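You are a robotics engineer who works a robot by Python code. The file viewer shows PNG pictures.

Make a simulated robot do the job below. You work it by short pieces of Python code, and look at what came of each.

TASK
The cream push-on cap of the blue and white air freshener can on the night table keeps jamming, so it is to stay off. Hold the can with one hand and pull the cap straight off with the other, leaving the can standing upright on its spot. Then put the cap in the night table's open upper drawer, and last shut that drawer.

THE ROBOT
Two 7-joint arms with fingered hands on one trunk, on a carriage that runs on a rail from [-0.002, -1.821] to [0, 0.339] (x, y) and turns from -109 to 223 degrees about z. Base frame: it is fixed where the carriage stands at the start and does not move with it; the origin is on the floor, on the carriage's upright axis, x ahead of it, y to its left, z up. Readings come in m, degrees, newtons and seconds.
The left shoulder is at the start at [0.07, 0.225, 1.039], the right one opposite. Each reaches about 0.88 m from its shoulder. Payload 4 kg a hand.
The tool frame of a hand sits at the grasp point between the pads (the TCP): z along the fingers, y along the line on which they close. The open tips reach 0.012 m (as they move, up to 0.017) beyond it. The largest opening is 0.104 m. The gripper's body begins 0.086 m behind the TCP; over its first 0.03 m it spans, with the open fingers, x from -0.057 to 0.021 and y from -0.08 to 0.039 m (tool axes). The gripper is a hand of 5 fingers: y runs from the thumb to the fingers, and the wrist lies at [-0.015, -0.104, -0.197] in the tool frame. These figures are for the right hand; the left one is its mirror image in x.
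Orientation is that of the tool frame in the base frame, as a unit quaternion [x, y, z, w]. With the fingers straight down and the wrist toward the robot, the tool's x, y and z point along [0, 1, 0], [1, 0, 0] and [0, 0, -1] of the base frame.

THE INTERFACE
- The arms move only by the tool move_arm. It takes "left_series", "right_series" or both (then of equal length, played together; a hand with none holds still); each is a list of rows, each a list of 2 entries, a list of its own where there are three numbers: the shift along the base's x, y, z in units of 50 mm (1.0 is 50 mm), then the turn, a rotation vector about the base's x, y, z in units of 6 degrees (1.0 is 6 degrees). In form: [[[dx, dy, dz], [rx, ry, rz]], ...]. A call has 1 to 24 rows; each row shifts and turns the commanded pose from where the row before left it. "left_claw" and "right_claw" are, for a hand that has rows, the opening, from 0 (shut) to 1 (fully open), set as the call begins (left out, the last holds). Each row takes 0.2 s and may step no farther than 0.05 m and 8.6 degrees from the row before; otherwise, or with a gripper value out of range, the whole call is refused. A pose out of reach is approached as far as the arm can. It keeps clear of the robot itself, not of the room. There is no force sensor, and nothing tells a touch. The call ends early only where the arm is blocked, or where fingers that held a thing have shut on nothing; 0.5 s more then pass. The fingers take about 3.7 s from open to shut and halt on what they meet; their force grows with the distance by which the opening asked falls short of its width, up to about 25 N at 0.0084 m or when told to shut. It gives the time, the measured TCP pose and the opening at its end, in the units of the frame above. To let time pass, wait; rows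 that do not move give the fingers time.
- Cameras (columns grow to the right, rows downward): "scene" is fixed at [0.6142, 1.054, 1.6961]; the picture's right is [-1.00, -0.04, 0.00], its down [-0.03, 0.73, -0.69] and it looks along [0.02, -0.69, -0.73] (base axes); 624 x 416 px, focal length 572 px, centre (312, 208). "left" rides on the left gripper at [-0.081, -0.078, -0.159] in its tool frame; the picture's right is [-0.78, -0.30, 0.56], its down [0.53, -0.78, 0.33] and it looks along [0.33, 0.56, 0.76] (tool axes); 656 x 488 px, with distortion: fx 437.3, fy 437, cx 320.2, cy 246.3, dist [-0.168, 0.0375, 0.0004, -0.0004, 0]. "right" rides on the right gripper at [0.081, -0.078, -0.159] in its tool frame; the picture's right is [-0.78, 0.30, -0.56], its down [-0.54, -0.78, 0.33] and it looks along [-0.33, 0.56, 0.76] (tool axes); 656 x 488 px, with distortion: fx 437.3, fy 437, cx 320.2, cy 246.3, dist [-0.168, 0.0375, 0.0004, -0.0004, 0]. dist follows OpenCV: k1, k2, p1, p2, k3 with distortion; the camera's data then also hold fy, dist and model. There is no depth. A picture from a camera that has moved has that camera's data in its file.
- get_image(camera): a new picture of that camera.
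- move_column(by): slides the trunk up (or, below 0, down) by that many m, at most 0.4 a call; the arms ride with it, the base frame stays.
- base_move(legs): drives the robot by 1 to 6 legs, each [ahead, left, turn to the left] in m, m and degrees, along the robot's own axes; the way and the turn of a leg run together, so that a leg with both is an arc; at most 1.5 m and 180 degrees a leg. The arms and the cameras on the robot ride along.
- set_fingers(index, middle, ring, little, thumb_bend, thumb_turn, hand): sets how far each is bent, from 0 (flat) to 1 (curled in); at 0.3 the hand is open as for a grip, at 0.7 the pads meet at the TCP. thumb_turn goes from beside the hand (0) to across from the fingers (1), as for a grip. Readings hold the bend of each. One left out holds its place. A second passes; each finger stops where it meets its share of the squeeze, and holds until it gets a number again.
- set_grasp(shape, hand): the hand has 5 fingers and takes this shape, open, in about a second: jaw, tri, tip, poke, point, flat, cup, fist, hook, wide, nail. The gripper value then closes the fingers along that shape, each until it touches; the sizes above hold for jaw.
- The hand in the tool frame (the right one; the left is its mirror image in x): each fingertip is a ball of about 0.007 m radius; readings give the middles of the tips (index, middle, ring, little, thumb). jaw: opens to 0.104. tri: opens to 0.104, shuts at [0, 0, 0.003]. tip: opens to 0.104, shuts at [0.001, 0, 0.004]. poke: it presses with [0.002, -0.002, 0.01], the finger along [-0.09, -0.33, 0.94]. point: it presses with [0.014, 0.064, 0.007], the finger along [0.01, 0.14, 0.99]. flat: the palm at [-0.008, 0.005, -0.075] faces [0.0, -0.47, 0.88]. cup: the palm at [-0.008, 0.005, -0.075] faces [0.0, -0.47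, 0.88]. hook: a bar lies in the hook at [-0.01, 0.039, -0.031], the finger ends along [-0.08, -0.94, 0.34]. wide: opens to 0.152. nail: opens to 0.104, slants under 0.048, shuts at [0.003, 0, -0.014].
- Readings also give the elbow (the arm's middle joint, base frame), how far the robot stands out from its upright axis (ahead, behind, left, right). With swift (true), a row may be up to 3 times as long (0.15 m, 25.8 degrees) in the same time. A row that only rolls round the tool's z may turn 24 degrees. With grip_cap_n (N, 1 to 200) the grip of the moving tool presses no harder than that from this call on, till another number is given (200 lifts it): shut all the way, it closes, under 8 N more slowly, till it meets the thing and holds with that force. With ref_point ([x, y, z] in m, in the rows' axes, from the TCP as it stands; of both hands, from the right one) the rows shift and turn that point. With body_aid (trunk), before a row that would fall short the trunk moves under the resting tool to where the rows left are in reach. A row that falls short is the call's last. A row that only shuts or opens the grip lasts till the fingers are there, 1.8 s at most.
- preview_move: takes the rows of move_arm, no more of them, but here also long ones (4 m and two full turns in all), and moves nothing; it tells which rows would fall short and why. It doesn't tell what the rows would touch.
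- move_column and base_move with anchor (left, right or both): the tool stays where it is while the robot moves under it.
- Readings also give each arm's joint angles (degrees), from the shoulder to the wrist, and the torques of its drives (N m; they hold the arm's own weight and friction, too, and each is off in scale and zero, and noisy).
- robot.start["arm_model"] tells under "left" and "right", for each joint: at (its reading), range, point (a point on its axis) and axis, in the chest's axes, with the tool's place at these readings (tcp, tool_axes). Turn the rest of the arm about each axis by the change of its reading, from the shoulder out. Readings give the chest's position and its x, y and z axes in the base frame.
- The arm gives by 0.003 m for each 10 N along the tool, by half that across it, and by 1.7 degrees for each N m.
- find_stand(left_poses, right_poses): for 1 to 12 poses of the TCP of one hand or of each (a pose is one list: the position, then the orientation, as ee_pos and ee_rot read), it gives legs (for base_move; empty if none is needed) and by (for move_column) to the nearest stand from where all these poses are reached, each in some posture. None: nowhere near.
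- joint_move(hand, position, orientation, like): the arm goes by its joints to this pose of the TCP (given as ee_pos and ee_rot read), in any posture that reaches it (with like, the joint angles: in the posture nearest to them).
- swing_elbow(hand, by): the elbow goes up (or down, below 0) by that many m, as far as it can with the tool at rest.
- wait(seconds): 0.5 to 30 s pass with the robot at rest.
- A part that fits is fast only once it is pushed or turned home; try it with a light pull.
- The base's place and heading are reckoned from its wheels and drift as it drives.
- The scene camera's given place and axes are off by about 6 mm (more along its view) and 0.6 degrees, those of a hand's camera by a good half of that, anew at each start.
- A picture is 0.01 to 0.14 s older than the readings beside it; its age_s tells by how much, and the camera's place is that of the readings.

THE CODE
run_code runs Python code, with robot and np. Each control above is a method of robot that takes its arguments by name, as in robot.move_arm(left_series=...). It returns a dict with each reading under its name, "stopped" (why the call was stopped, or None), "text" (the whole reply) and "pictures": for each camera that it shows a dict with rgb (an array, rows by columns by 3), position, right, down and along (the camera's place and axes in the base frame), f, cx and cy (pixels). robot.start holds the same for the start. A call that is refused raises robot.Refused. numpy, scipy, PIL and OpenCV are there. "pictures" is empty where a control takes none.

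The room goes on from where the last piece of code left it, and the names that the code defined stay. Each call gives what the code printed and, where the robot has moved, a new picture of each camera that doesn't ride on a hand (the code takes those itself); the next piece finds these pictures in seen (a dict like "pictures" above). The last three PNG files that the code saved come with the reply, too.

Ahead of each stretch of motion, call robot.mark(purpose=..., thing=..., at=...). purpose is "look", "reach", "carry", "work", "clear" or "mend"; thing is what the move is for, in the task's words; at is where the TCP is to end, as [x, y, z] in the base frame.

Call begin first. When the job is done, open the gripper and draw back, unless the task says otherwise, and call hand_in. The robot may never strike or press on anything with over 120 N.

Request:
begin()

```text
The code runs in /workdir/runs/start0.
time: 0.0
left_ee_pos: [0.3919, 0.4867, 0.9787]
left_ee_rot: [0.707, 0.707, 0.0, 0.0]
left_finger_gap: 0.1035
left_shape: jaw
left_bend: [0.3, 0.3, 0.3, 0.3, 0.3, 0.97]
left_fingertips: [[-0.0056, 0.0577, 0.0032], [0.0114, 0.0592, 0.0049], [0.0282, 0.0599, -0.0007], [0.0433, 0.0568, -0.0193], [0.0001, -0.0585, 0.0017]]
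left_joint angles: [-19.6, 74.2, 59.6, 117.3, 83.2, -95.6, 13.5]
left_joint torques: [4.99, 12.63, 5.49, 1.1, -0.44, 0.75, -0.02]
left_elbow: [0.0553, 0.5586, 0.963]
right_ee_pos: [0.6253, 0.009, 0.9392]
right_ee_rot: [0.707, 0.707, -0.001, 0.0]
right_finger_gap: 0.1037
right_shape: jaw
right_bend: [0.3, 0.3, 0.3, 0.3, 0.3, 0.97]
right_fingertips: [[0.0064, 0.0573, 0.0034], [-0.0113, 0.0594, 0.0043], [-0.0281, 0.0593, -0.0005], [-0.0435, 0.0568, -0.0192], [-0.0002, -0.0596, 0.0023]]
right_joint angles: [98.2, 15.9, -84.6, 86.1, -117.4, 85.3, -110.0]
right_joint torques: [20.89, 0.4, 8.33, -1.9, -0.83, -0.16, 0.1]
right_elbow: [0.3961, -0.2983, 1.0877]
trunk travel left (down, up): [-0.534, 0.406]
robot x, y, heading: [-0.0008, 0.0006, -0.0]
stands out: [0.701, 0.228, 0.62, 2.041]
chest position: [0.0013, -0.0003, 1.0389]
chest axes: [[1.0, 0.0, 0.0], [0.0, 1.0, 0.0], [0.0, 0.0, 1.0]]
at 0 s; pictures: scene
```

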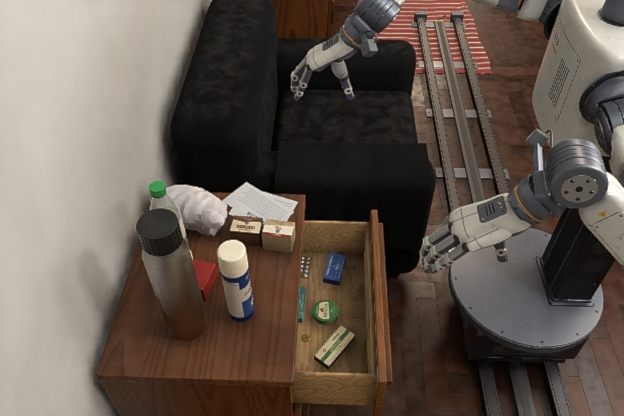

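```python
from PIL import Image
import json
print({k:v for k,v in robot.start.items() if k not in('pictures','text')})
P={}
for c in ['scene','left','right']:
    r=robot.get_image(camera=c)
    p=r['pictures'][c]; P[c]=p
    print(c,{k:v for k,v in p.items() if k!='rgb'})
    im=Image.fromarray(p['rgb'])
    im=im.resize((im.width*2,im.height*2),Image.LANCZOS); im.save(c+'.png')
```

```text
{'stopped': None, 'time': 0.0, 'left_ee_pos': [0.3919, 0.4867, 0.9787], 'left_ee_rot': [0.707, 0.707, 0.0, 0.0], 'left_finger_gap': 0.1035, 'left_shape': 'jaw', 'left_bend': [0.3, 0.3, 0.3, 0.3, 0.3, 0.97], 'left_fingertips': [[-0.0056, 0.0577, 0.0032], [0.0114, 0.0592, 0.0049], [0.0282, 0.0599, -0.0007], [0.0433, 0.0568, -0.0193], [0.0001, -0.0585, 0.0017]], 'left_joint angles': [-19.6, 74.2, 59.6, 117.3, 83.2, -95.6, 13.5], 'left_joint torques': [4.99, 12.63, 5.49, 1.1, -0.44, 0.75, -0.02], 'left_elbow': [0.0553, 0.5586, 0.963], 'right_ee_pos': [0.6253, 0.009, 0.9392], 'right_ee_rot': [0.707, 0.707, -0.001, 0.0], 'right_finger_gap': 0.1037, 'right_shape': 'jaw', 'right_bend': [0.3, 0.3, 0.3, 0.3, 0.3, 0.97], 'right_fingertips': [[0.0064, 0.0573, 0.0034], [-0.0113, 0.0594, 0.0043], [-0.0281, 0.0593, -0.0005], [-0.0435, 0.0568, -0.0192], [-0.0002, -0.0596, 0.0023]], 'right_joint angles': [98.2, 15.9, -84.6, 86.1, -117.4, 85.3, -110.0], 'right_joint torques': [20.89, 0.4, 8.33, -1.9, -0.83, -0.16, 0.1], 'right_elbow': [0.3961, -0.2983, 1.0877], 'trunk travel left (down, up)': [-0.534, 0.406], 'robot x, y, heading': [-0.0008, 0.0006, -0.0], 'stands out': [0.701, 0.228, 0.62, 2.041], 'chest position': [0.0013, -0.0003, 1.0389], 'chest axes': [[1.0, 0.0, 0.0], [0.0, 1.0, 0.0], [0.0, 0.0, 1.0]], 'arm_model': {'left': {'at': [-19.62, 74.21, 59.58, 117.3, 83.24, -95.64, 13.48], 'range': [[-66.0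, 170.0], [-23.0, 147.0], [-147.0, 147.0], [2.0, 144.0], [-164.0, 164.0], [-115.0, 115.0], [-172.0, 172.0]], 'point': [[0.07, 0.155, 0.0], [0.07, 0.225, 0.0], [0.0607, 0.3231, -0.0261], [0.054, 0.5569, -0.0749], [0.1324, 0.5523, -0.0062], [0.2876, 0.5016, 0.1377], [0.3207, 0.5016, 0.0937]], 'axis': [[0.0, -1.0, 0.0], [0.9419, 0.0, -0.3358], [0.0914, -0.9623, 0.2563], [0.6486, -0.1378, -0.7486], [-0.7134, 0.2328, -0.661], [-0.1871, -0.9722, -0.1405], [-0.6019, 0.0004, 0.7985]], 'slides': [False, False, False, False, False, False, False], 'tcp': [0.3921, 0.4866, -0.0596], 'tool_axes': [[0.001, 1.0, 0.0002], [1.0, -0.001, 0.0001], [0.0001, 0.0002, -1.0]]}, 'right': {'at': [98.15, 15.9, -84.63, 86.1, -117.44, 85.33, -109.99], 'range': [[-66.0, 170.0], [-23.0, 147.0], [-147.0, 147.0], [2.0, 144.0], [-164.0, 164.0], [-115.0, 115.0], [-172.0, 172.0]], 'point': [[0.07, -0.155, 0.0], [0.07, -0.225, 0.0], [0.1671, -0.2529, 0.0139], [0.3988, -0.299, 0.049], [0.4503, -0.2098, 0.0659], [0.5201, -0.006, 0.0964], [0.5532, -0.006, 0.0525]], 'axis': [[0.0, -1.0, 0.0], [0.1418, 0.0, -0.9899], [0.952, -0.2739, 0.1364], [-0.1666, -0.09, 0.9819], [0.3208, 0.9367, 0.1402], [-0.7507, 0.3418, -0.5654], [0.6017, 0.0004, -0.7987]], 'slides': [False, False, False, False, False, False, False], 'tcp': [0.6245, 0.0091, -0.1008], 'tool_axes': [[-0.0004, 1.0, 0.0002], [1.0, 0.0004, -0.0001], [-0.0001, 0.0002, -1.0]]}}}
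scene {'position': array([0.6142, 1.054 , 1.6961]), 'right': array([-0.9994, -0.035 ,  0.    ]), 'down': array([-0.0254,  0.7255, -0.6878]), 'along': array([ 0.0241, -0.6874, -0.7259]), 'f': 571.5, 'cx': 312.0, 'cy': 208.0, 'age_s': 0.049}
left {'position': array([0.3139, 0.4058, 1.1379]), 'right': array([-0.2964, -0.7768, -0.5556]), 'down': array([-0.7765,  0.5347, -0.3334]), 'along': array([ 0.556 ,  0.3326, -0.7617]), 'f': 437.3, 'cx': 320.2, 'cy': 246.3, 'fy': 437.0, 'dist': array([-0.168 ,  0.0375,  0.0004, -0.0004,  0.    ]), 'model': 'radial', 'age_s': 0.022}
right {'position': array([0.5464, 0.0901, 1.0985]), 'right': array([ 0.2978, -0.7758,  0.5563]), 'down': array([-0.7764, -0.5359, -0.3317]), 'along': array([ 0.5554, -0.333 , -0.7619]), 'f': 437.3, 'cx': 320.2, 'cy': 246.3, 'fy': 437.0, 'dist': array([-0.168 ,  0.0375,  0.0004, -0.0004,  0.    ]), 'model': 'radial', 'age_s': 0.04}
at 0 s; pictures: scene.png, left.png, right.png
```

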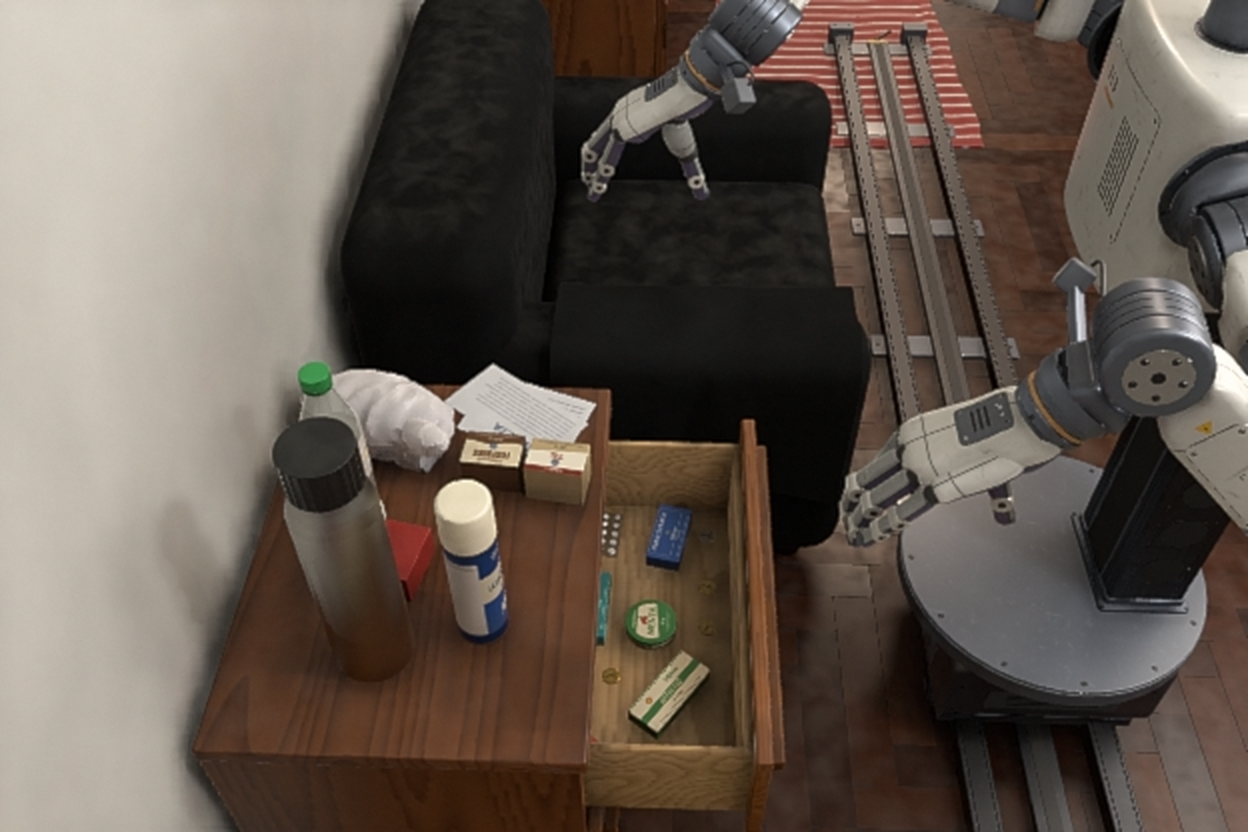

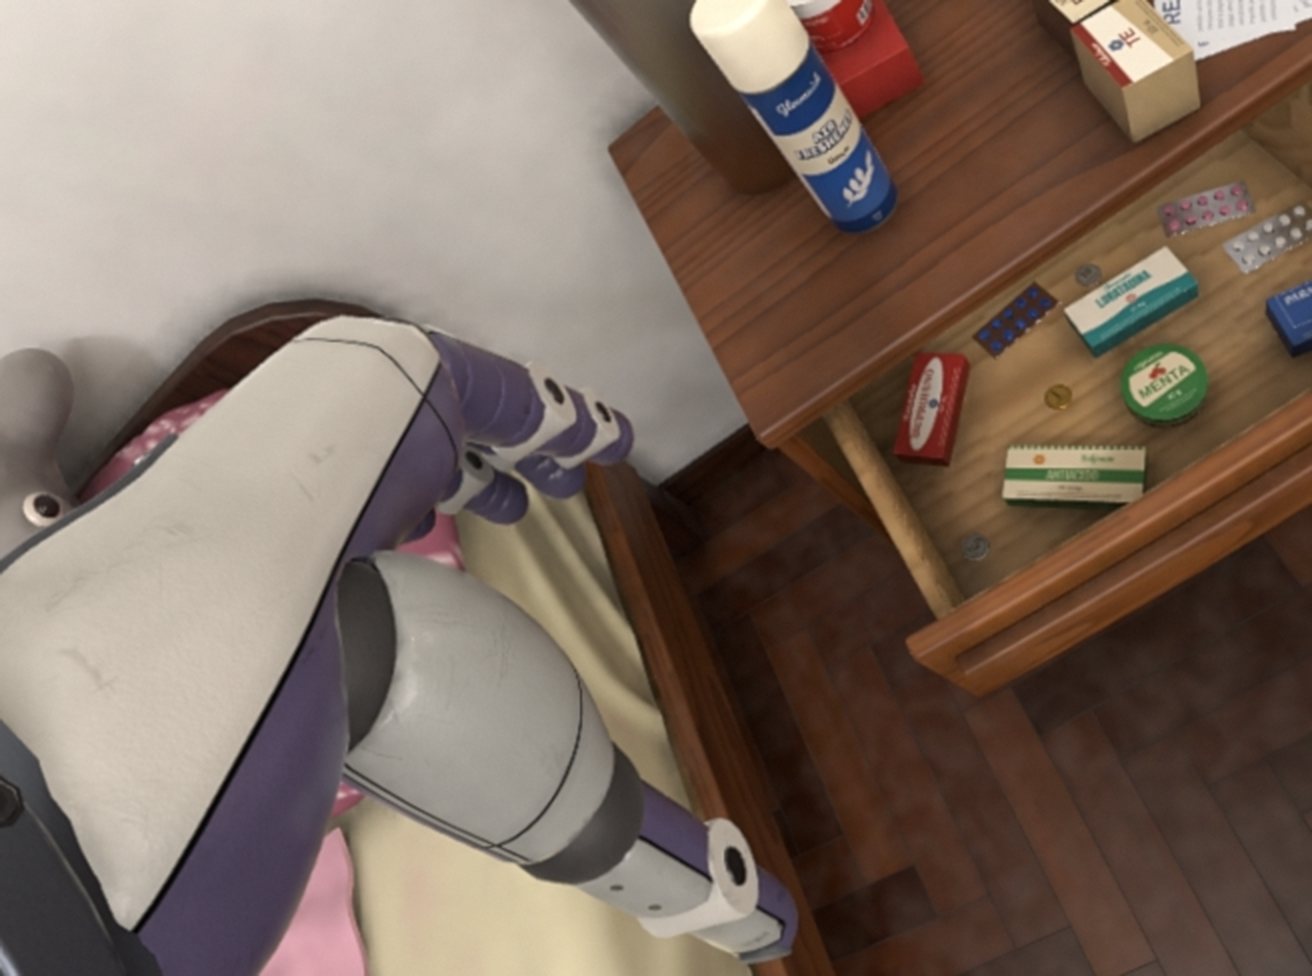

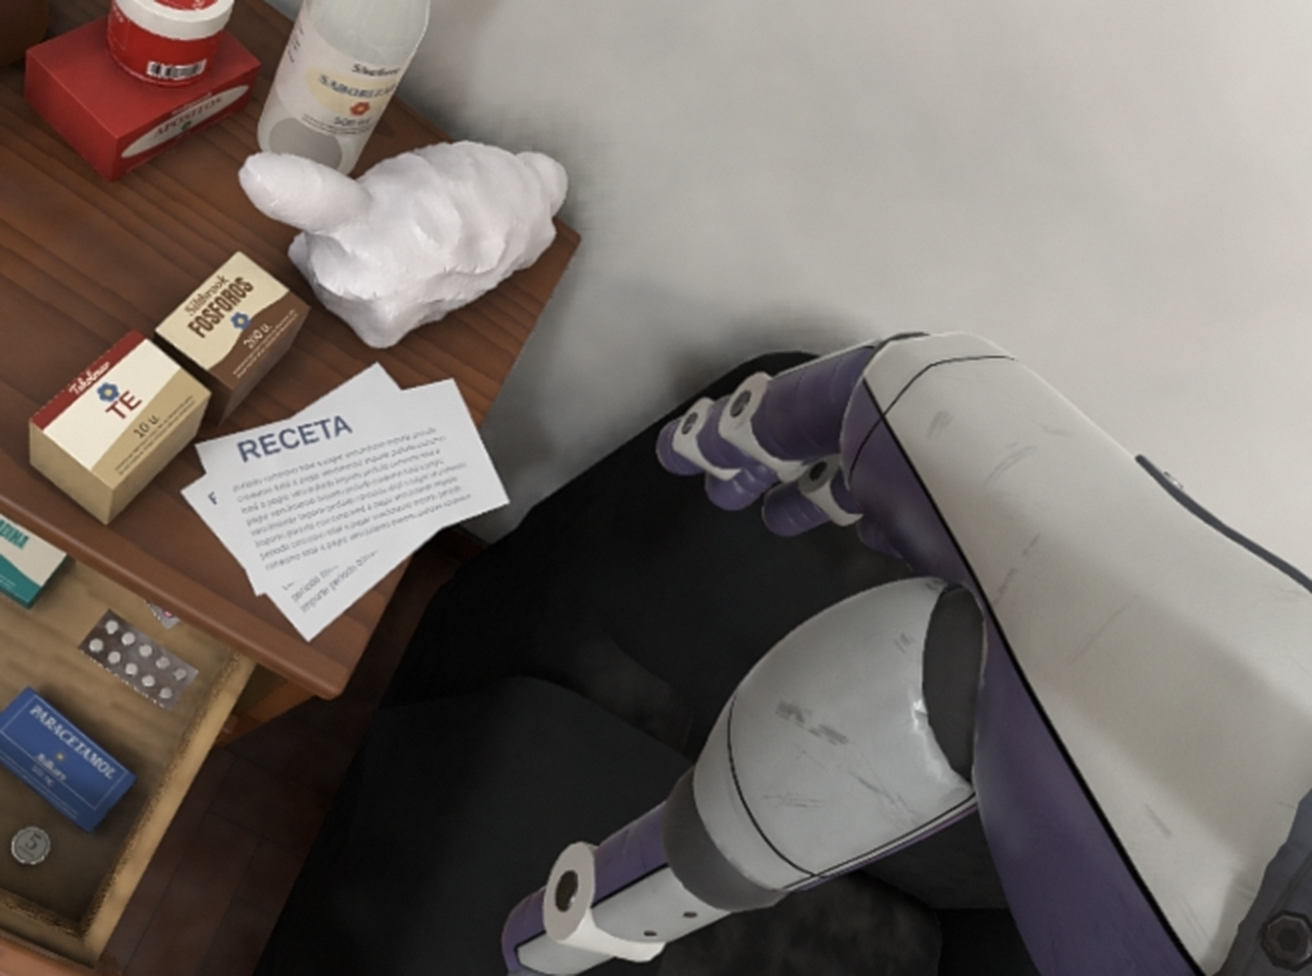

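```python
import cv2
from scipy.spatial.transform import Rotation as Rot
def ray(p,u,v):
    if 'dist' in p:
        K=np.array([[p['f'],0,p['cx']],[0,p['fy'],p['cy']],[0,0,1]])
        x,y=cv2.undistortPointsIter(np.array([[[u,v]]],float),K,np.array(p['dist']),None,None,(3,100,1e-9))[0,0]
    else:
        x=(u-p['cx'])/p['f'];y=(v-p['cy'])/p['f']
    d=x*np.array(p['right'])+y*np.array(p['down'])+np.array(p['along'])
    return np.array(p['position']),d/np.linalg.norm(d)
def proj(p,X):
    X=np.atleast_2d(X)-np.array(p['position'])
    z=X@p['along'];x=X@p['right']/z;y=X@p['down']/z
    if 'dist' in p:
        k1,k2,p1,p2,k3=p['dist'];r2=x*x+y*y
        s=1+k1*r2+k2*r2**2+k3*r2**3
        x,y=x*s+2*p1*x*y+p2*(r2+2*x*x),y*s+p1*(r2+2*y*y)+2*p2*x*y
    return np.stack([x*p['f']+p['cx'],y*p.get('fy',p['f'])+p['cy']],-1)
def tri(*obs):
    A=np.zeros((3,3));b=np.zeros(3);R=[]
    for p,u,v in obs:
        o,d=ray(p,u,v);M=np.eye(3)-np.outer(d,d);A+=M;b+=M@o;R.append((o,M))
    X=np.linalg.solve(A,b)
    return X.round(4),[round(np.linalg.norm(M@(X-o)),4) for o,M in R]
def onz(p,u,v,z):
    o,d=ray(p,u,v);return (o+d*(z-o[2])/d[2]).round(4)
def crop(p,u0,v0,u1,v1,s,name,grid=10,pts=None):
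    im=Image.fromarray(p['rgb']).crop((u0,v0,u1,v1)).resize(((u1-u0)*s,(v1-v0)*s),Image.BICUBIC)
    a=np.array(im).copy()
    if grid:
        for u in range((u0//grid+1)*grid,u1,grid):
            x=int((u-u0+.5)*s);cv2.line(a,(x,0),(x,8),(0,255,0),1);cv2.putText(a,str(u),(x-12,20),0,.38,(0,255,0),1)
            for v in range((v0//grid+1)*grid,v1,grid):
                y=int((v-v0+.5)*s);cv2.circle(a,(x,y),1,(0,255,0),-1)
        for v in range((v0//grid+1)*grid,v1,grid):
            y=int((v-v0+.5)*s);cv2.line(a,(0,y),(8,y),(0,255,0),1);cv2.putText(a,str(v),(10,y+4),0,.38,(0,255,0),1)
    if pts is not None:
        for q in proj(p,pts):
            cv2.circle(a,(int((q[0]-u0+.5)*s),int((q[1]-v0+.5)*s)),1,(255,0,255),-1)
    Image.fromarray(a).save(name)
S,L,Rr=P['scene'],P['left'],P['right']
h=lambda p,u,v:(p,u/2-.25,v/2-.25)
print('table front-left',tri(h(S,585,765),h(L,765,438)))
print('table back-left',tri(h(S,194,750),h(L,609,149)))
print('table front-right',tri(h(S,610,390),h(Rr,340,692)))
print('menta',tri(h(S,651,621),h(L,1165,380)))
print('coin',tri(h(S,611,676),h(L,1058,397)))
print('drawer front left top',tri(h(S,765,765),h(L,912,645)))
print('tea flower',tri(h(S,551,467),h(L,1118,45),h(Rr,108,391)))
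crop(S,190,220,290,335,9,'a.png')
crop(L,325,0,475,130,7,'b.png')
```

```text
table front-left (array([0.6706, 0.5226, 0.6223]), [np.float64(0.0028), np.float64(0.0028)])
table back-left (array([1.064 , 0.5254, 0.6269]), [np.float64(0.0053), np.float64(0.0053)])
table front-right (array([0.6675, 0.0081, 0.6397]), [np.float64(0.0024), np.float64(0.0024)])
menta (array([0.6072, 0.2561, 0.479 ]), [np.float64(0.0028), np.float64(0.0028)])
coin (array([0.6541, 0.3252, 0.4601]), [np.float64(0.0034), np.float64(0.0034)])
drawer front left top (array([0.4891, 0.5033, 0.6005]), [np.float64(0.0005), np.float64(0.0005)])
tea flower (array([0.7269, 0.1818, 0.6814]), [np.float64(0.0052), np.float64(0.0016), np.float64(0.0038)])
at 0 s; pictures: a.png, b.png
```

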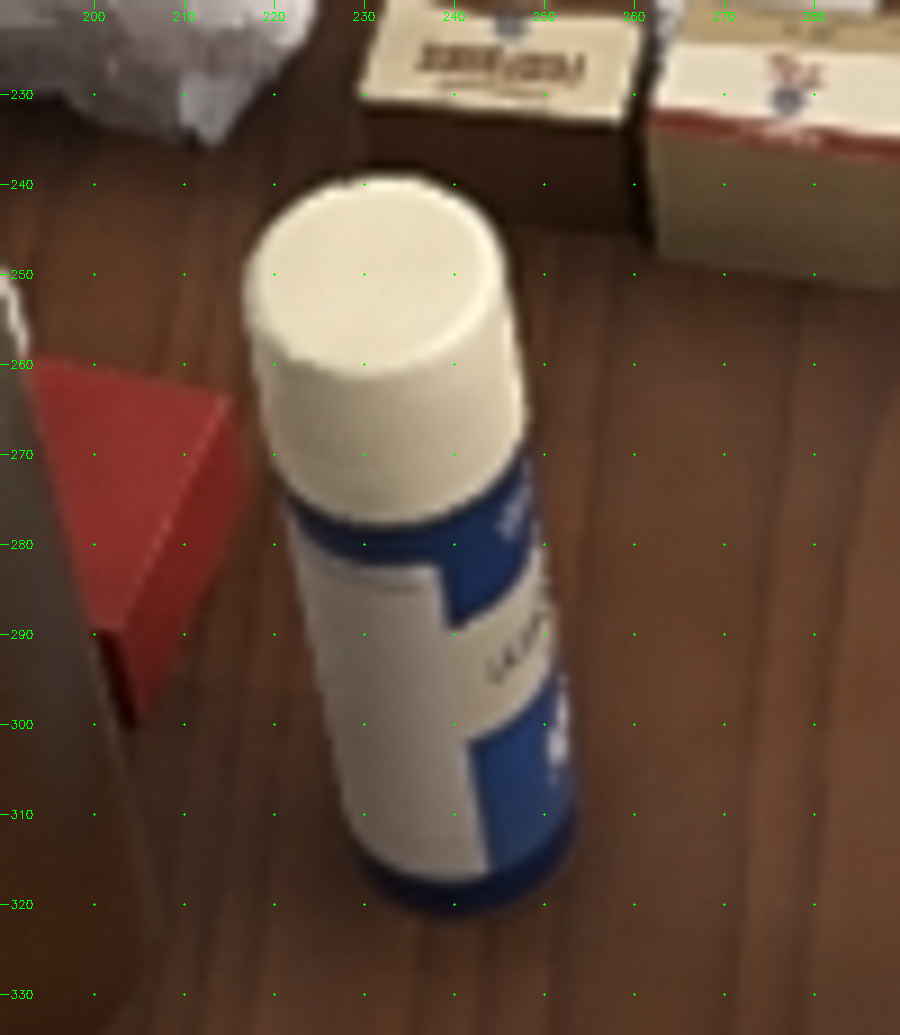

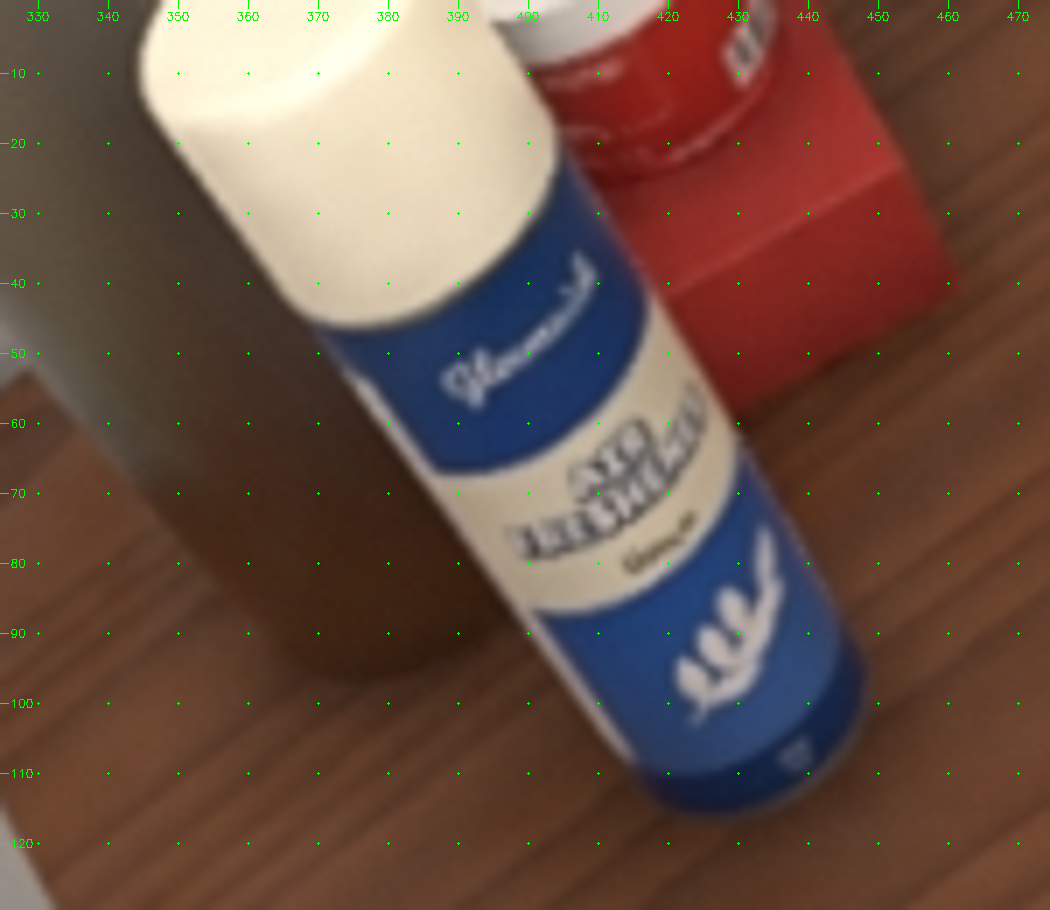

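```python
print('cap top',tri((S,231,250),(L,365.5,0)))
print('cap bottom c',tri((S,234,266.5),(L,384.5,27)))
print('base c',tri((S,240.5,310),(L,431,99)))
crop(S,220,170,400,300,7,'a.png')
crop(S,270,280,410,416,7,'b.png')
crop(S,280,40,370,110,10,'c.png',pts=np.array([Rot.from_quat(robot.start['right_ee_rot']).apply(t)+robot.start['right_ee_pos'] for t in robot.start['right_fingertips']]))
```

```text
cap top (array([0.7923, 0.3671, 0.8405]), [np.float64(0.0052), np.float64(0.0052)])
cap bottom c (array([0.7917, 0.3674, 0.792 ]), [np.float64(0.0036), np.float64(0.0036)])
base c (array([0.7923, 0.3671, 0.6366]), [np.float64(0.004), np.float64(0.004)])
at 0 s; pictures: a.png, b.png, c.png
```

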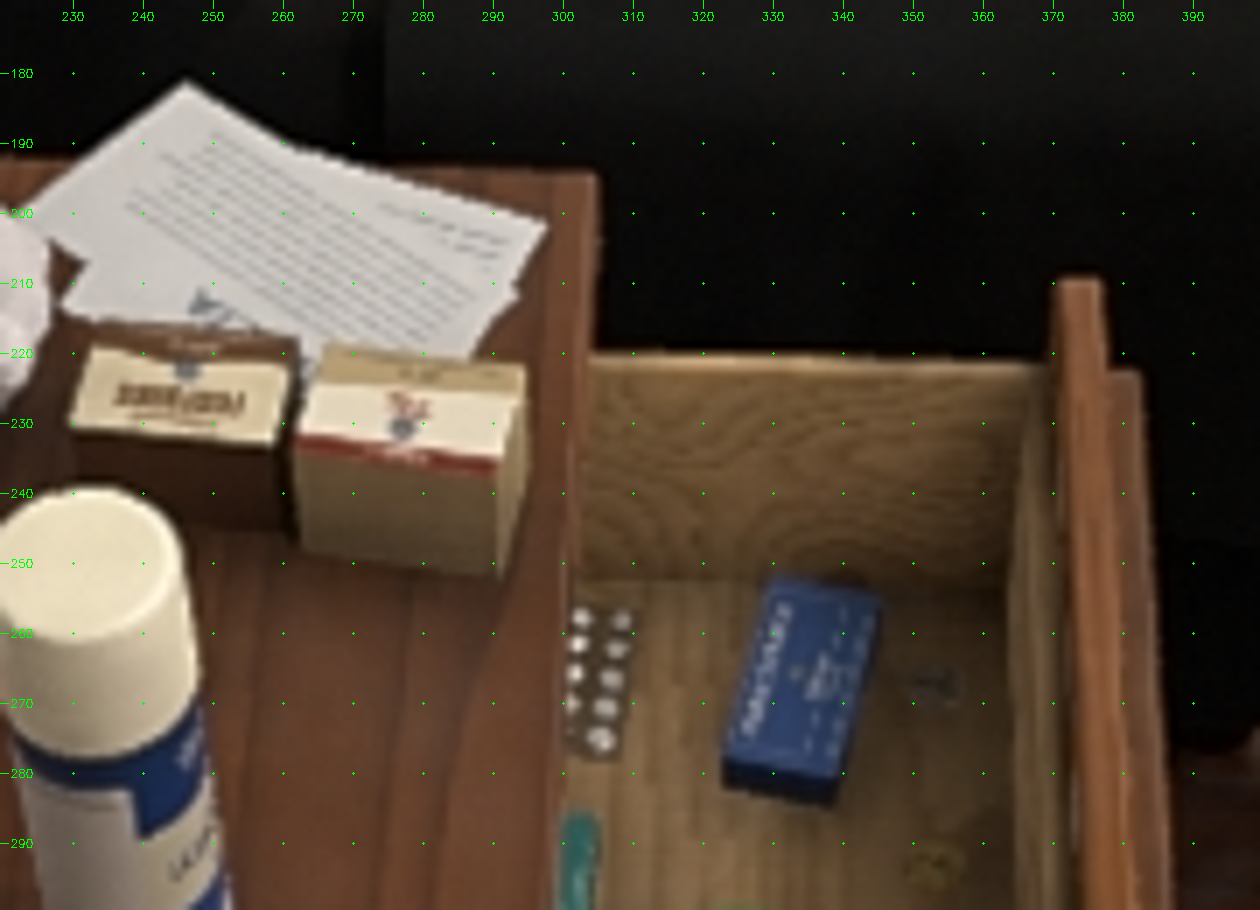

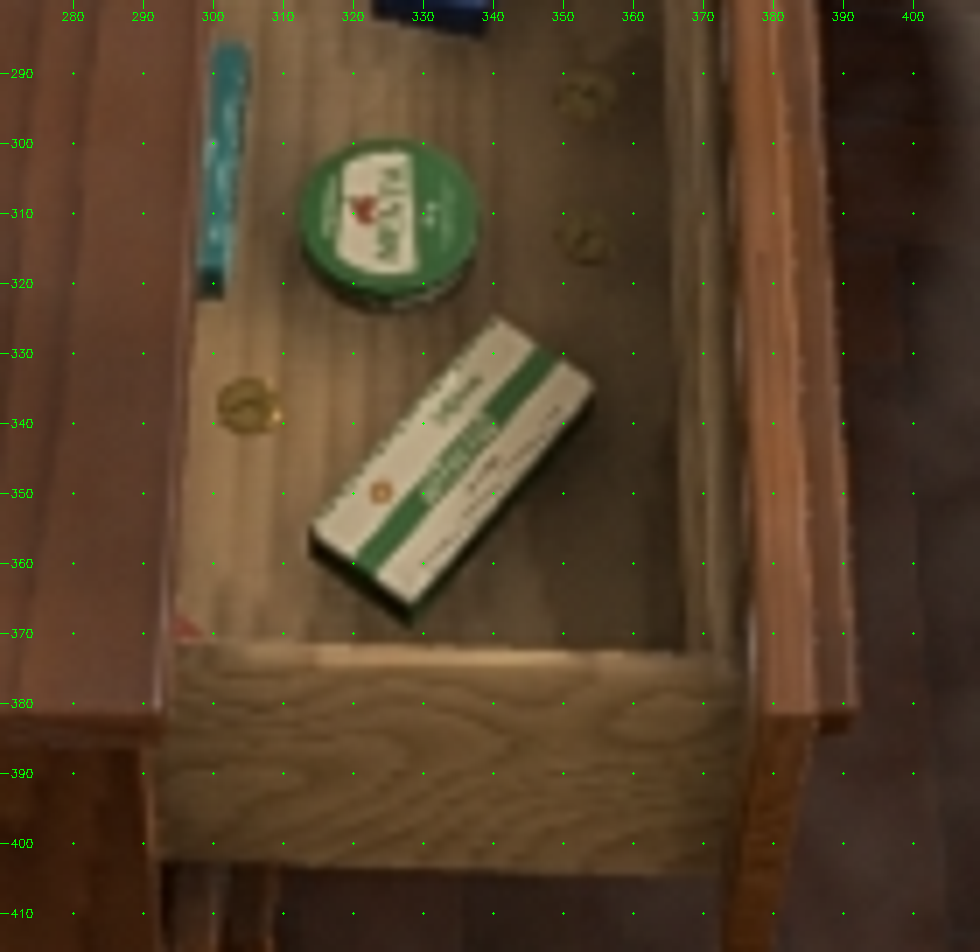

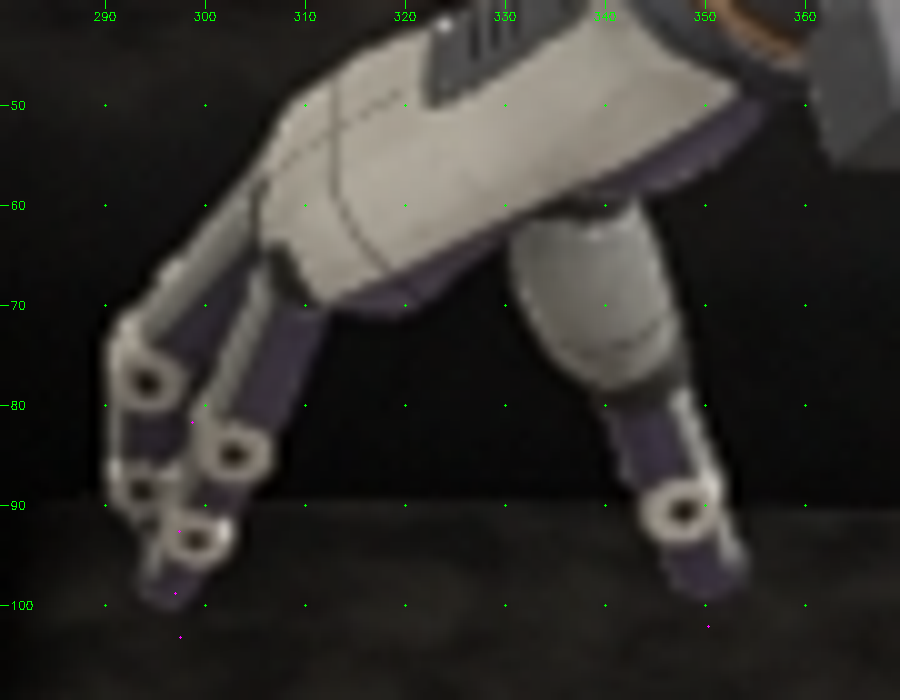

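```python
crop(L,490,0,656,190,6,'a.png')
crop(L,370,160,656,360,5,'b.png')
crop(Rr,0,110,200,488,4,'c.png',grid=20)
```

```text
at 0 s; pictures: a.png, b.png, c.png
```

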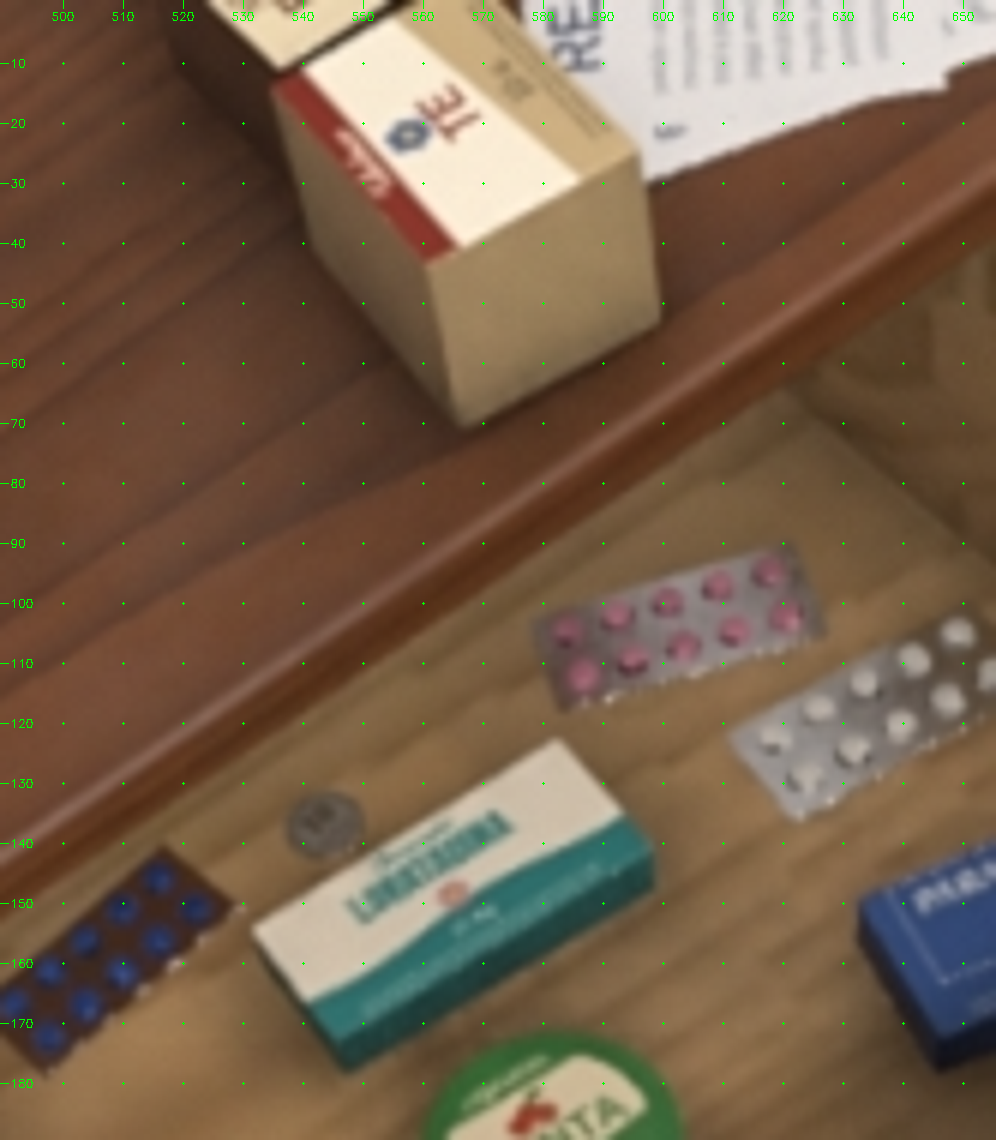

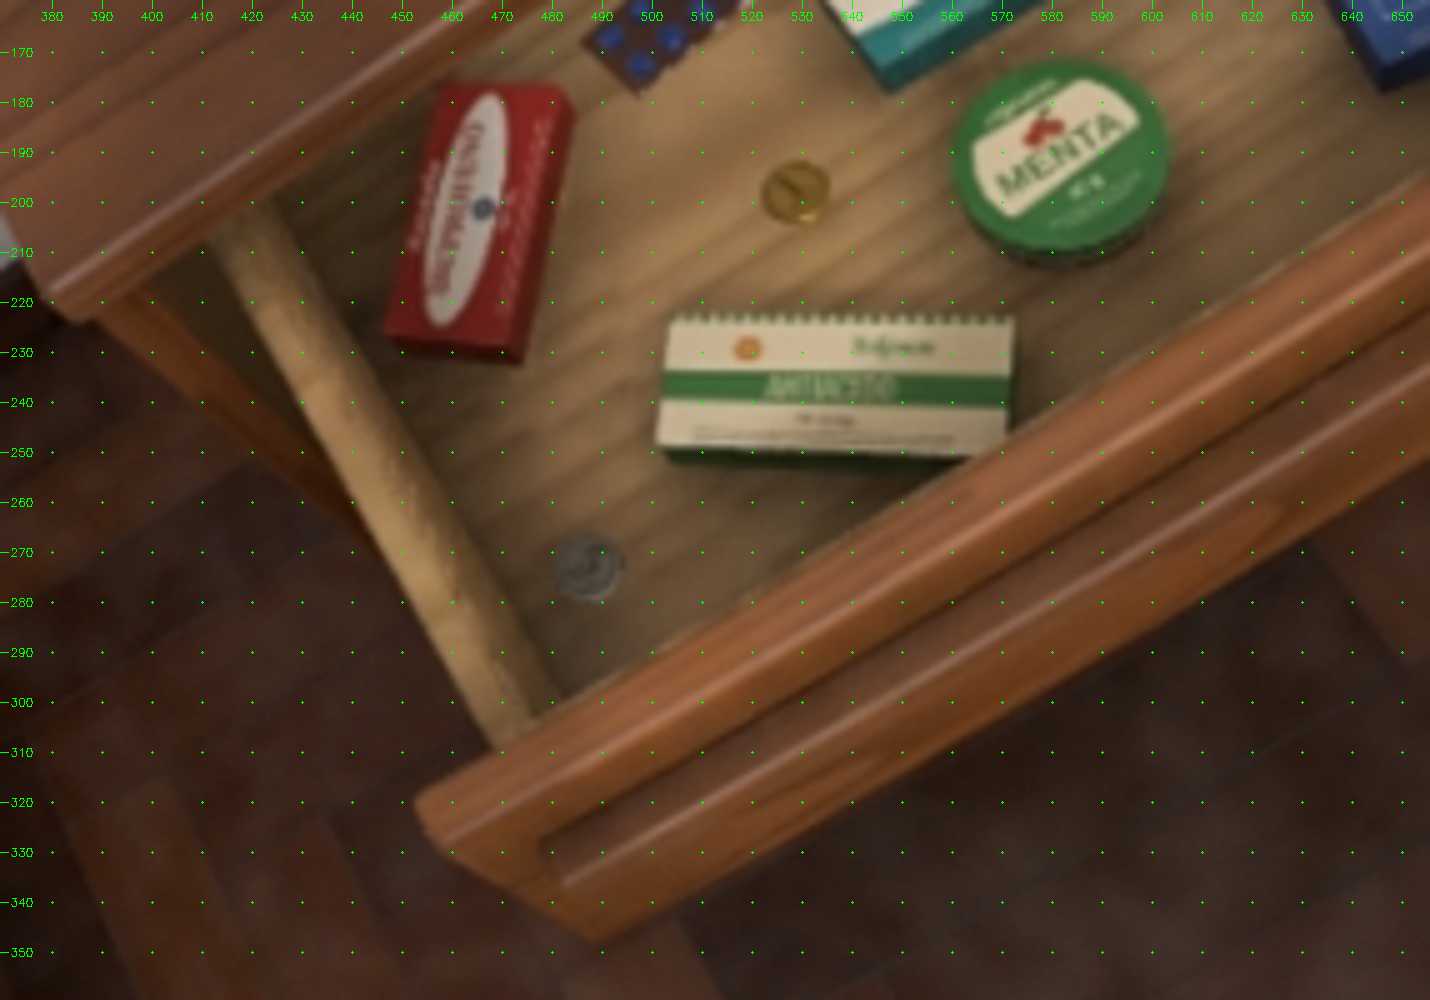

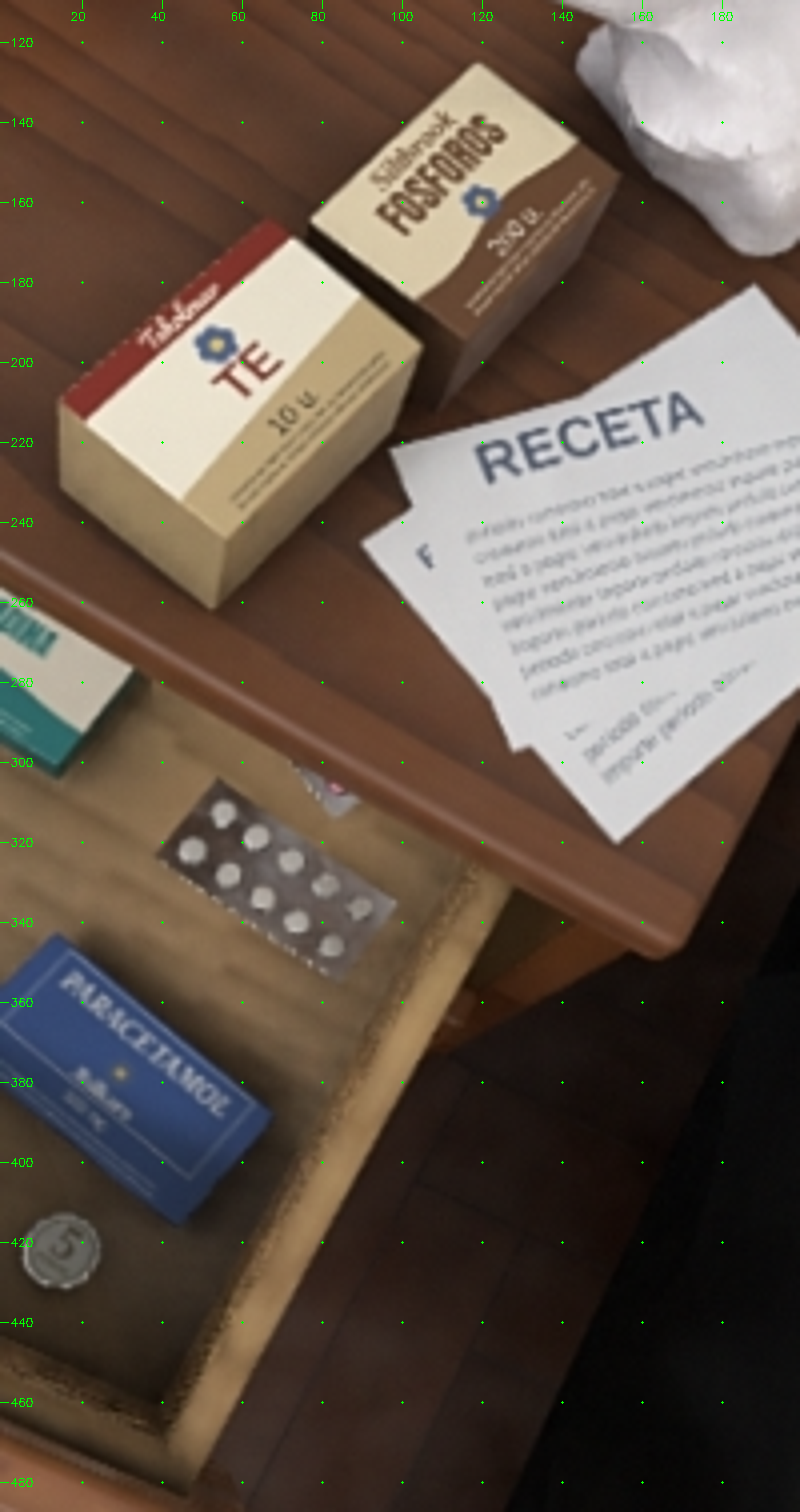

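```python
from scipy.optimize import least_squares
obs={
'teaf':{'S':(277.1,230.8),'L':(557.3,22.2),'R':(53.5,195.75)},
'fosf':{'S':(246.1,222.2),'R':(119.75,160)},
'pap1':{'S':(297.8,201.8),'R':(153.75,320.25)},
'pap2':{'S':(246.1,180.9),'R':(254.75,251.25)},
'teaTL':{'S':(291.1,237.2),'L':(560.8,43.3),'R':(14,210)},
'teaTR':{'S':(294.6,221.8),'L':(595.8,24.2),'R':(56,244.25)},
'teaBL':{'S':(291.1,252.1),'L':(566.8,71.2)},
'teaBR':{'L':(599.7,52.8),'R':(52.75,261.75)},
'pill1':{'S':(305.2,275.1),'L':(623.8,129.3),'R':(47.25,322)},
'pill2':{'S':(308.4,258.1),'R':(82.25,345.75)},
'pdot':{'S':(333.4,265.6),'R':(29.5,377.75)},
'coin5':{'S':(353.1,267.6),'R':(14.75,422.25)},
'coin':{'S':(304.8,337.6),'L':(528.5,197.7)},
'odot':{'S':(323.9,349.8),'L':(519.1,229.3)},
'menta':{'S':(321.5,309.5),'L':(578.1,185.5)},
'ant1':{'S':(340.5,324.5),'L':(572.5,222.7)},
'ant2':{'S':(328.2,366.2),'L':(500.7,248.5)},
'tBL':{'S':(96.75,374.75),'L':(304.25,74.25)},
}
st=robot.start
tipsR=np.array([Rot.from_quat(st['right_ee_rot']).apply(t)+st['right_ee_pos'] for t in st['right_fingertips']])
tipsL=np.array([Rot.from_quat(st['left_ee_rot']).apply(t)+st['left_ee_pos'] for t in st['left_fingertips']])
def corr(p,e):
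    B=np.array([p['right'],p['down'],p['along']]).T
    B2=B@Rot.from_rotvec(e[3:]).as_matrix()
    q=dict(p);q['position']=np.array(p['position'])+B@e[:3];q['right'],q['down'],q['along']=B2.T
    return q
C0={'S':S,'L':L,'R':Rr}
names=list(obs)
X0=np.array([tri(*[(C0[c],*uv) for c,uv in obs[n].items()])[0] for n in names])
def res(x):
    E={c:x[i*6:i*6+6] for i,c in enumerate('SLR')};C={c:corr(C0[c],E[c]) for c in 'SLR'}
    X=x[18:].reshape(-1,3);r=[]
    for n,Xi in zip(names,X):
        for c,uv in obs[n].items(): r+=list((proj(C[c],Xi)[0]-uv)/0.6)
    r+=list(E['S']/np.array([.004,.004,.007,.007,.007,.007]))
    for c in 'LR': r+=list(E[c]/np.array([.002,.002,.003,.004,.004,.004]))
    r+=list((proj(C['S'],tipsR[4])[0]-(350,96))/1.0)+list((proj(C['S'],tipsR[0])[0]-(296.5,97.4))/1.0)
    d=dict(zip(names,X))
    r+=[(d['teaBL'][2]-d['teaBR'][2])/.001,(d['pap1'][2]-d['teaBR'][2])/.0015,(d['pap2'][2]-d['pap1'][2])/.001,(d['tBL'][2]-d['teaBR'][2]+.002)/.002,(d['coin'][2]-d['coin5'][2])/.001]
    return np.array(r)
sol=least_squares(res,np.r_[np.zeros(18),X0.ravel()])
print(sol.cost,len(sol.fun))
E={c:sol.x[i*6:i*6+6] for i,c in enumerate('SLR')}
for c in E: print(c,(E[c][:3]*1000).round(1),np.degrees(E[c][3:]).round(2))
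for n,X in zip(names,sol.x[18:].reshape(-1,3)): print(n,X.round(4))
Sc,Lc,Rc=[corr(C0[c],E[c]) for c in 'SLR']
print('cap top',tri((Sc,231,250),(Lc,365.5,0)))
print('cap bottom c',tri((Sc,234,266.5),(Lc,384.5,27)))
print('base c',tri((Sc,240.5,310),(Lc,431,99)))
print('table front-left',tri(h(Sc,585,763),h(Lc,760,436)))
print('table front-right',tri(h(Sc,610,390),h(Rc,340,692)))
crop(Sc,410,200,530,290,9,'a.png',pts=tipsL)
crop(Sc,110,170,250,350,6,'b.png')
```

```text
4.911662976935216 107
S [0.7 2.8 7.3] [-0.37  0.03 -0.14]
L [ 0.5  1.3 -2.4] [-0.03 -0.04  0.25]
R [-0.4 -0.6  0.2] [0.05 0.04 0.1 ]
teaf [0.7245 0.1835 0.6795]
fosf [0.8003 0.1562 0.6757]
pap1 [0.6857 0.0351 0.6256]
pap2 [ 0.8269 -0.0335  0.6258]
teaTL [0.6913 0.2027 0.6807]
teaTR [0.6855 0.1545 0.6791]
teaBL [0.6917 0.2025 0.6255]
teaBR [0.6855 0.1545 0.6256]
pill1 [0.662  0.1389 0.4497]
pill2 [0.6564 0.0832 0.4521]
pdot [0.5876 0.1191 0.4689]
coin5 [0.5334 0.1074 0.4474]
coin [0.6551 0.3265 0.4474]
odot [0.6075 0.3696 0.4678]
menta [0.6161 0.257  0.4673]
ant1 [0.5688 0.299  0.469 ]
ant2 [0.597  0.41   0.4658]
tBL [1.062  0.5286 0.6227]
cap top (array([0.7916, 0.3693, 0.8351]), [np.float64(0.0003), np.float64(0.0003)])
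cap bottom c (array([0.7912, 0.3697, 0.7862]), [np.float64(0.0012), np.float64(0.0012)])
base c (array([0.7922, 0.3694, 0.6289]), [np.float64(0.0004), np.float64(0.0004)])
table front-left (array([0.6699, 0.5272, 0.6218]), [np.float64(0.0001), np.float64(0.0001)])
table front-right (array([0.6695, 0.0067, 0.6221]), [np.float64(0.0012), np.float64(0.0012)])
at 0 s; pictures: a.png, b.png
```

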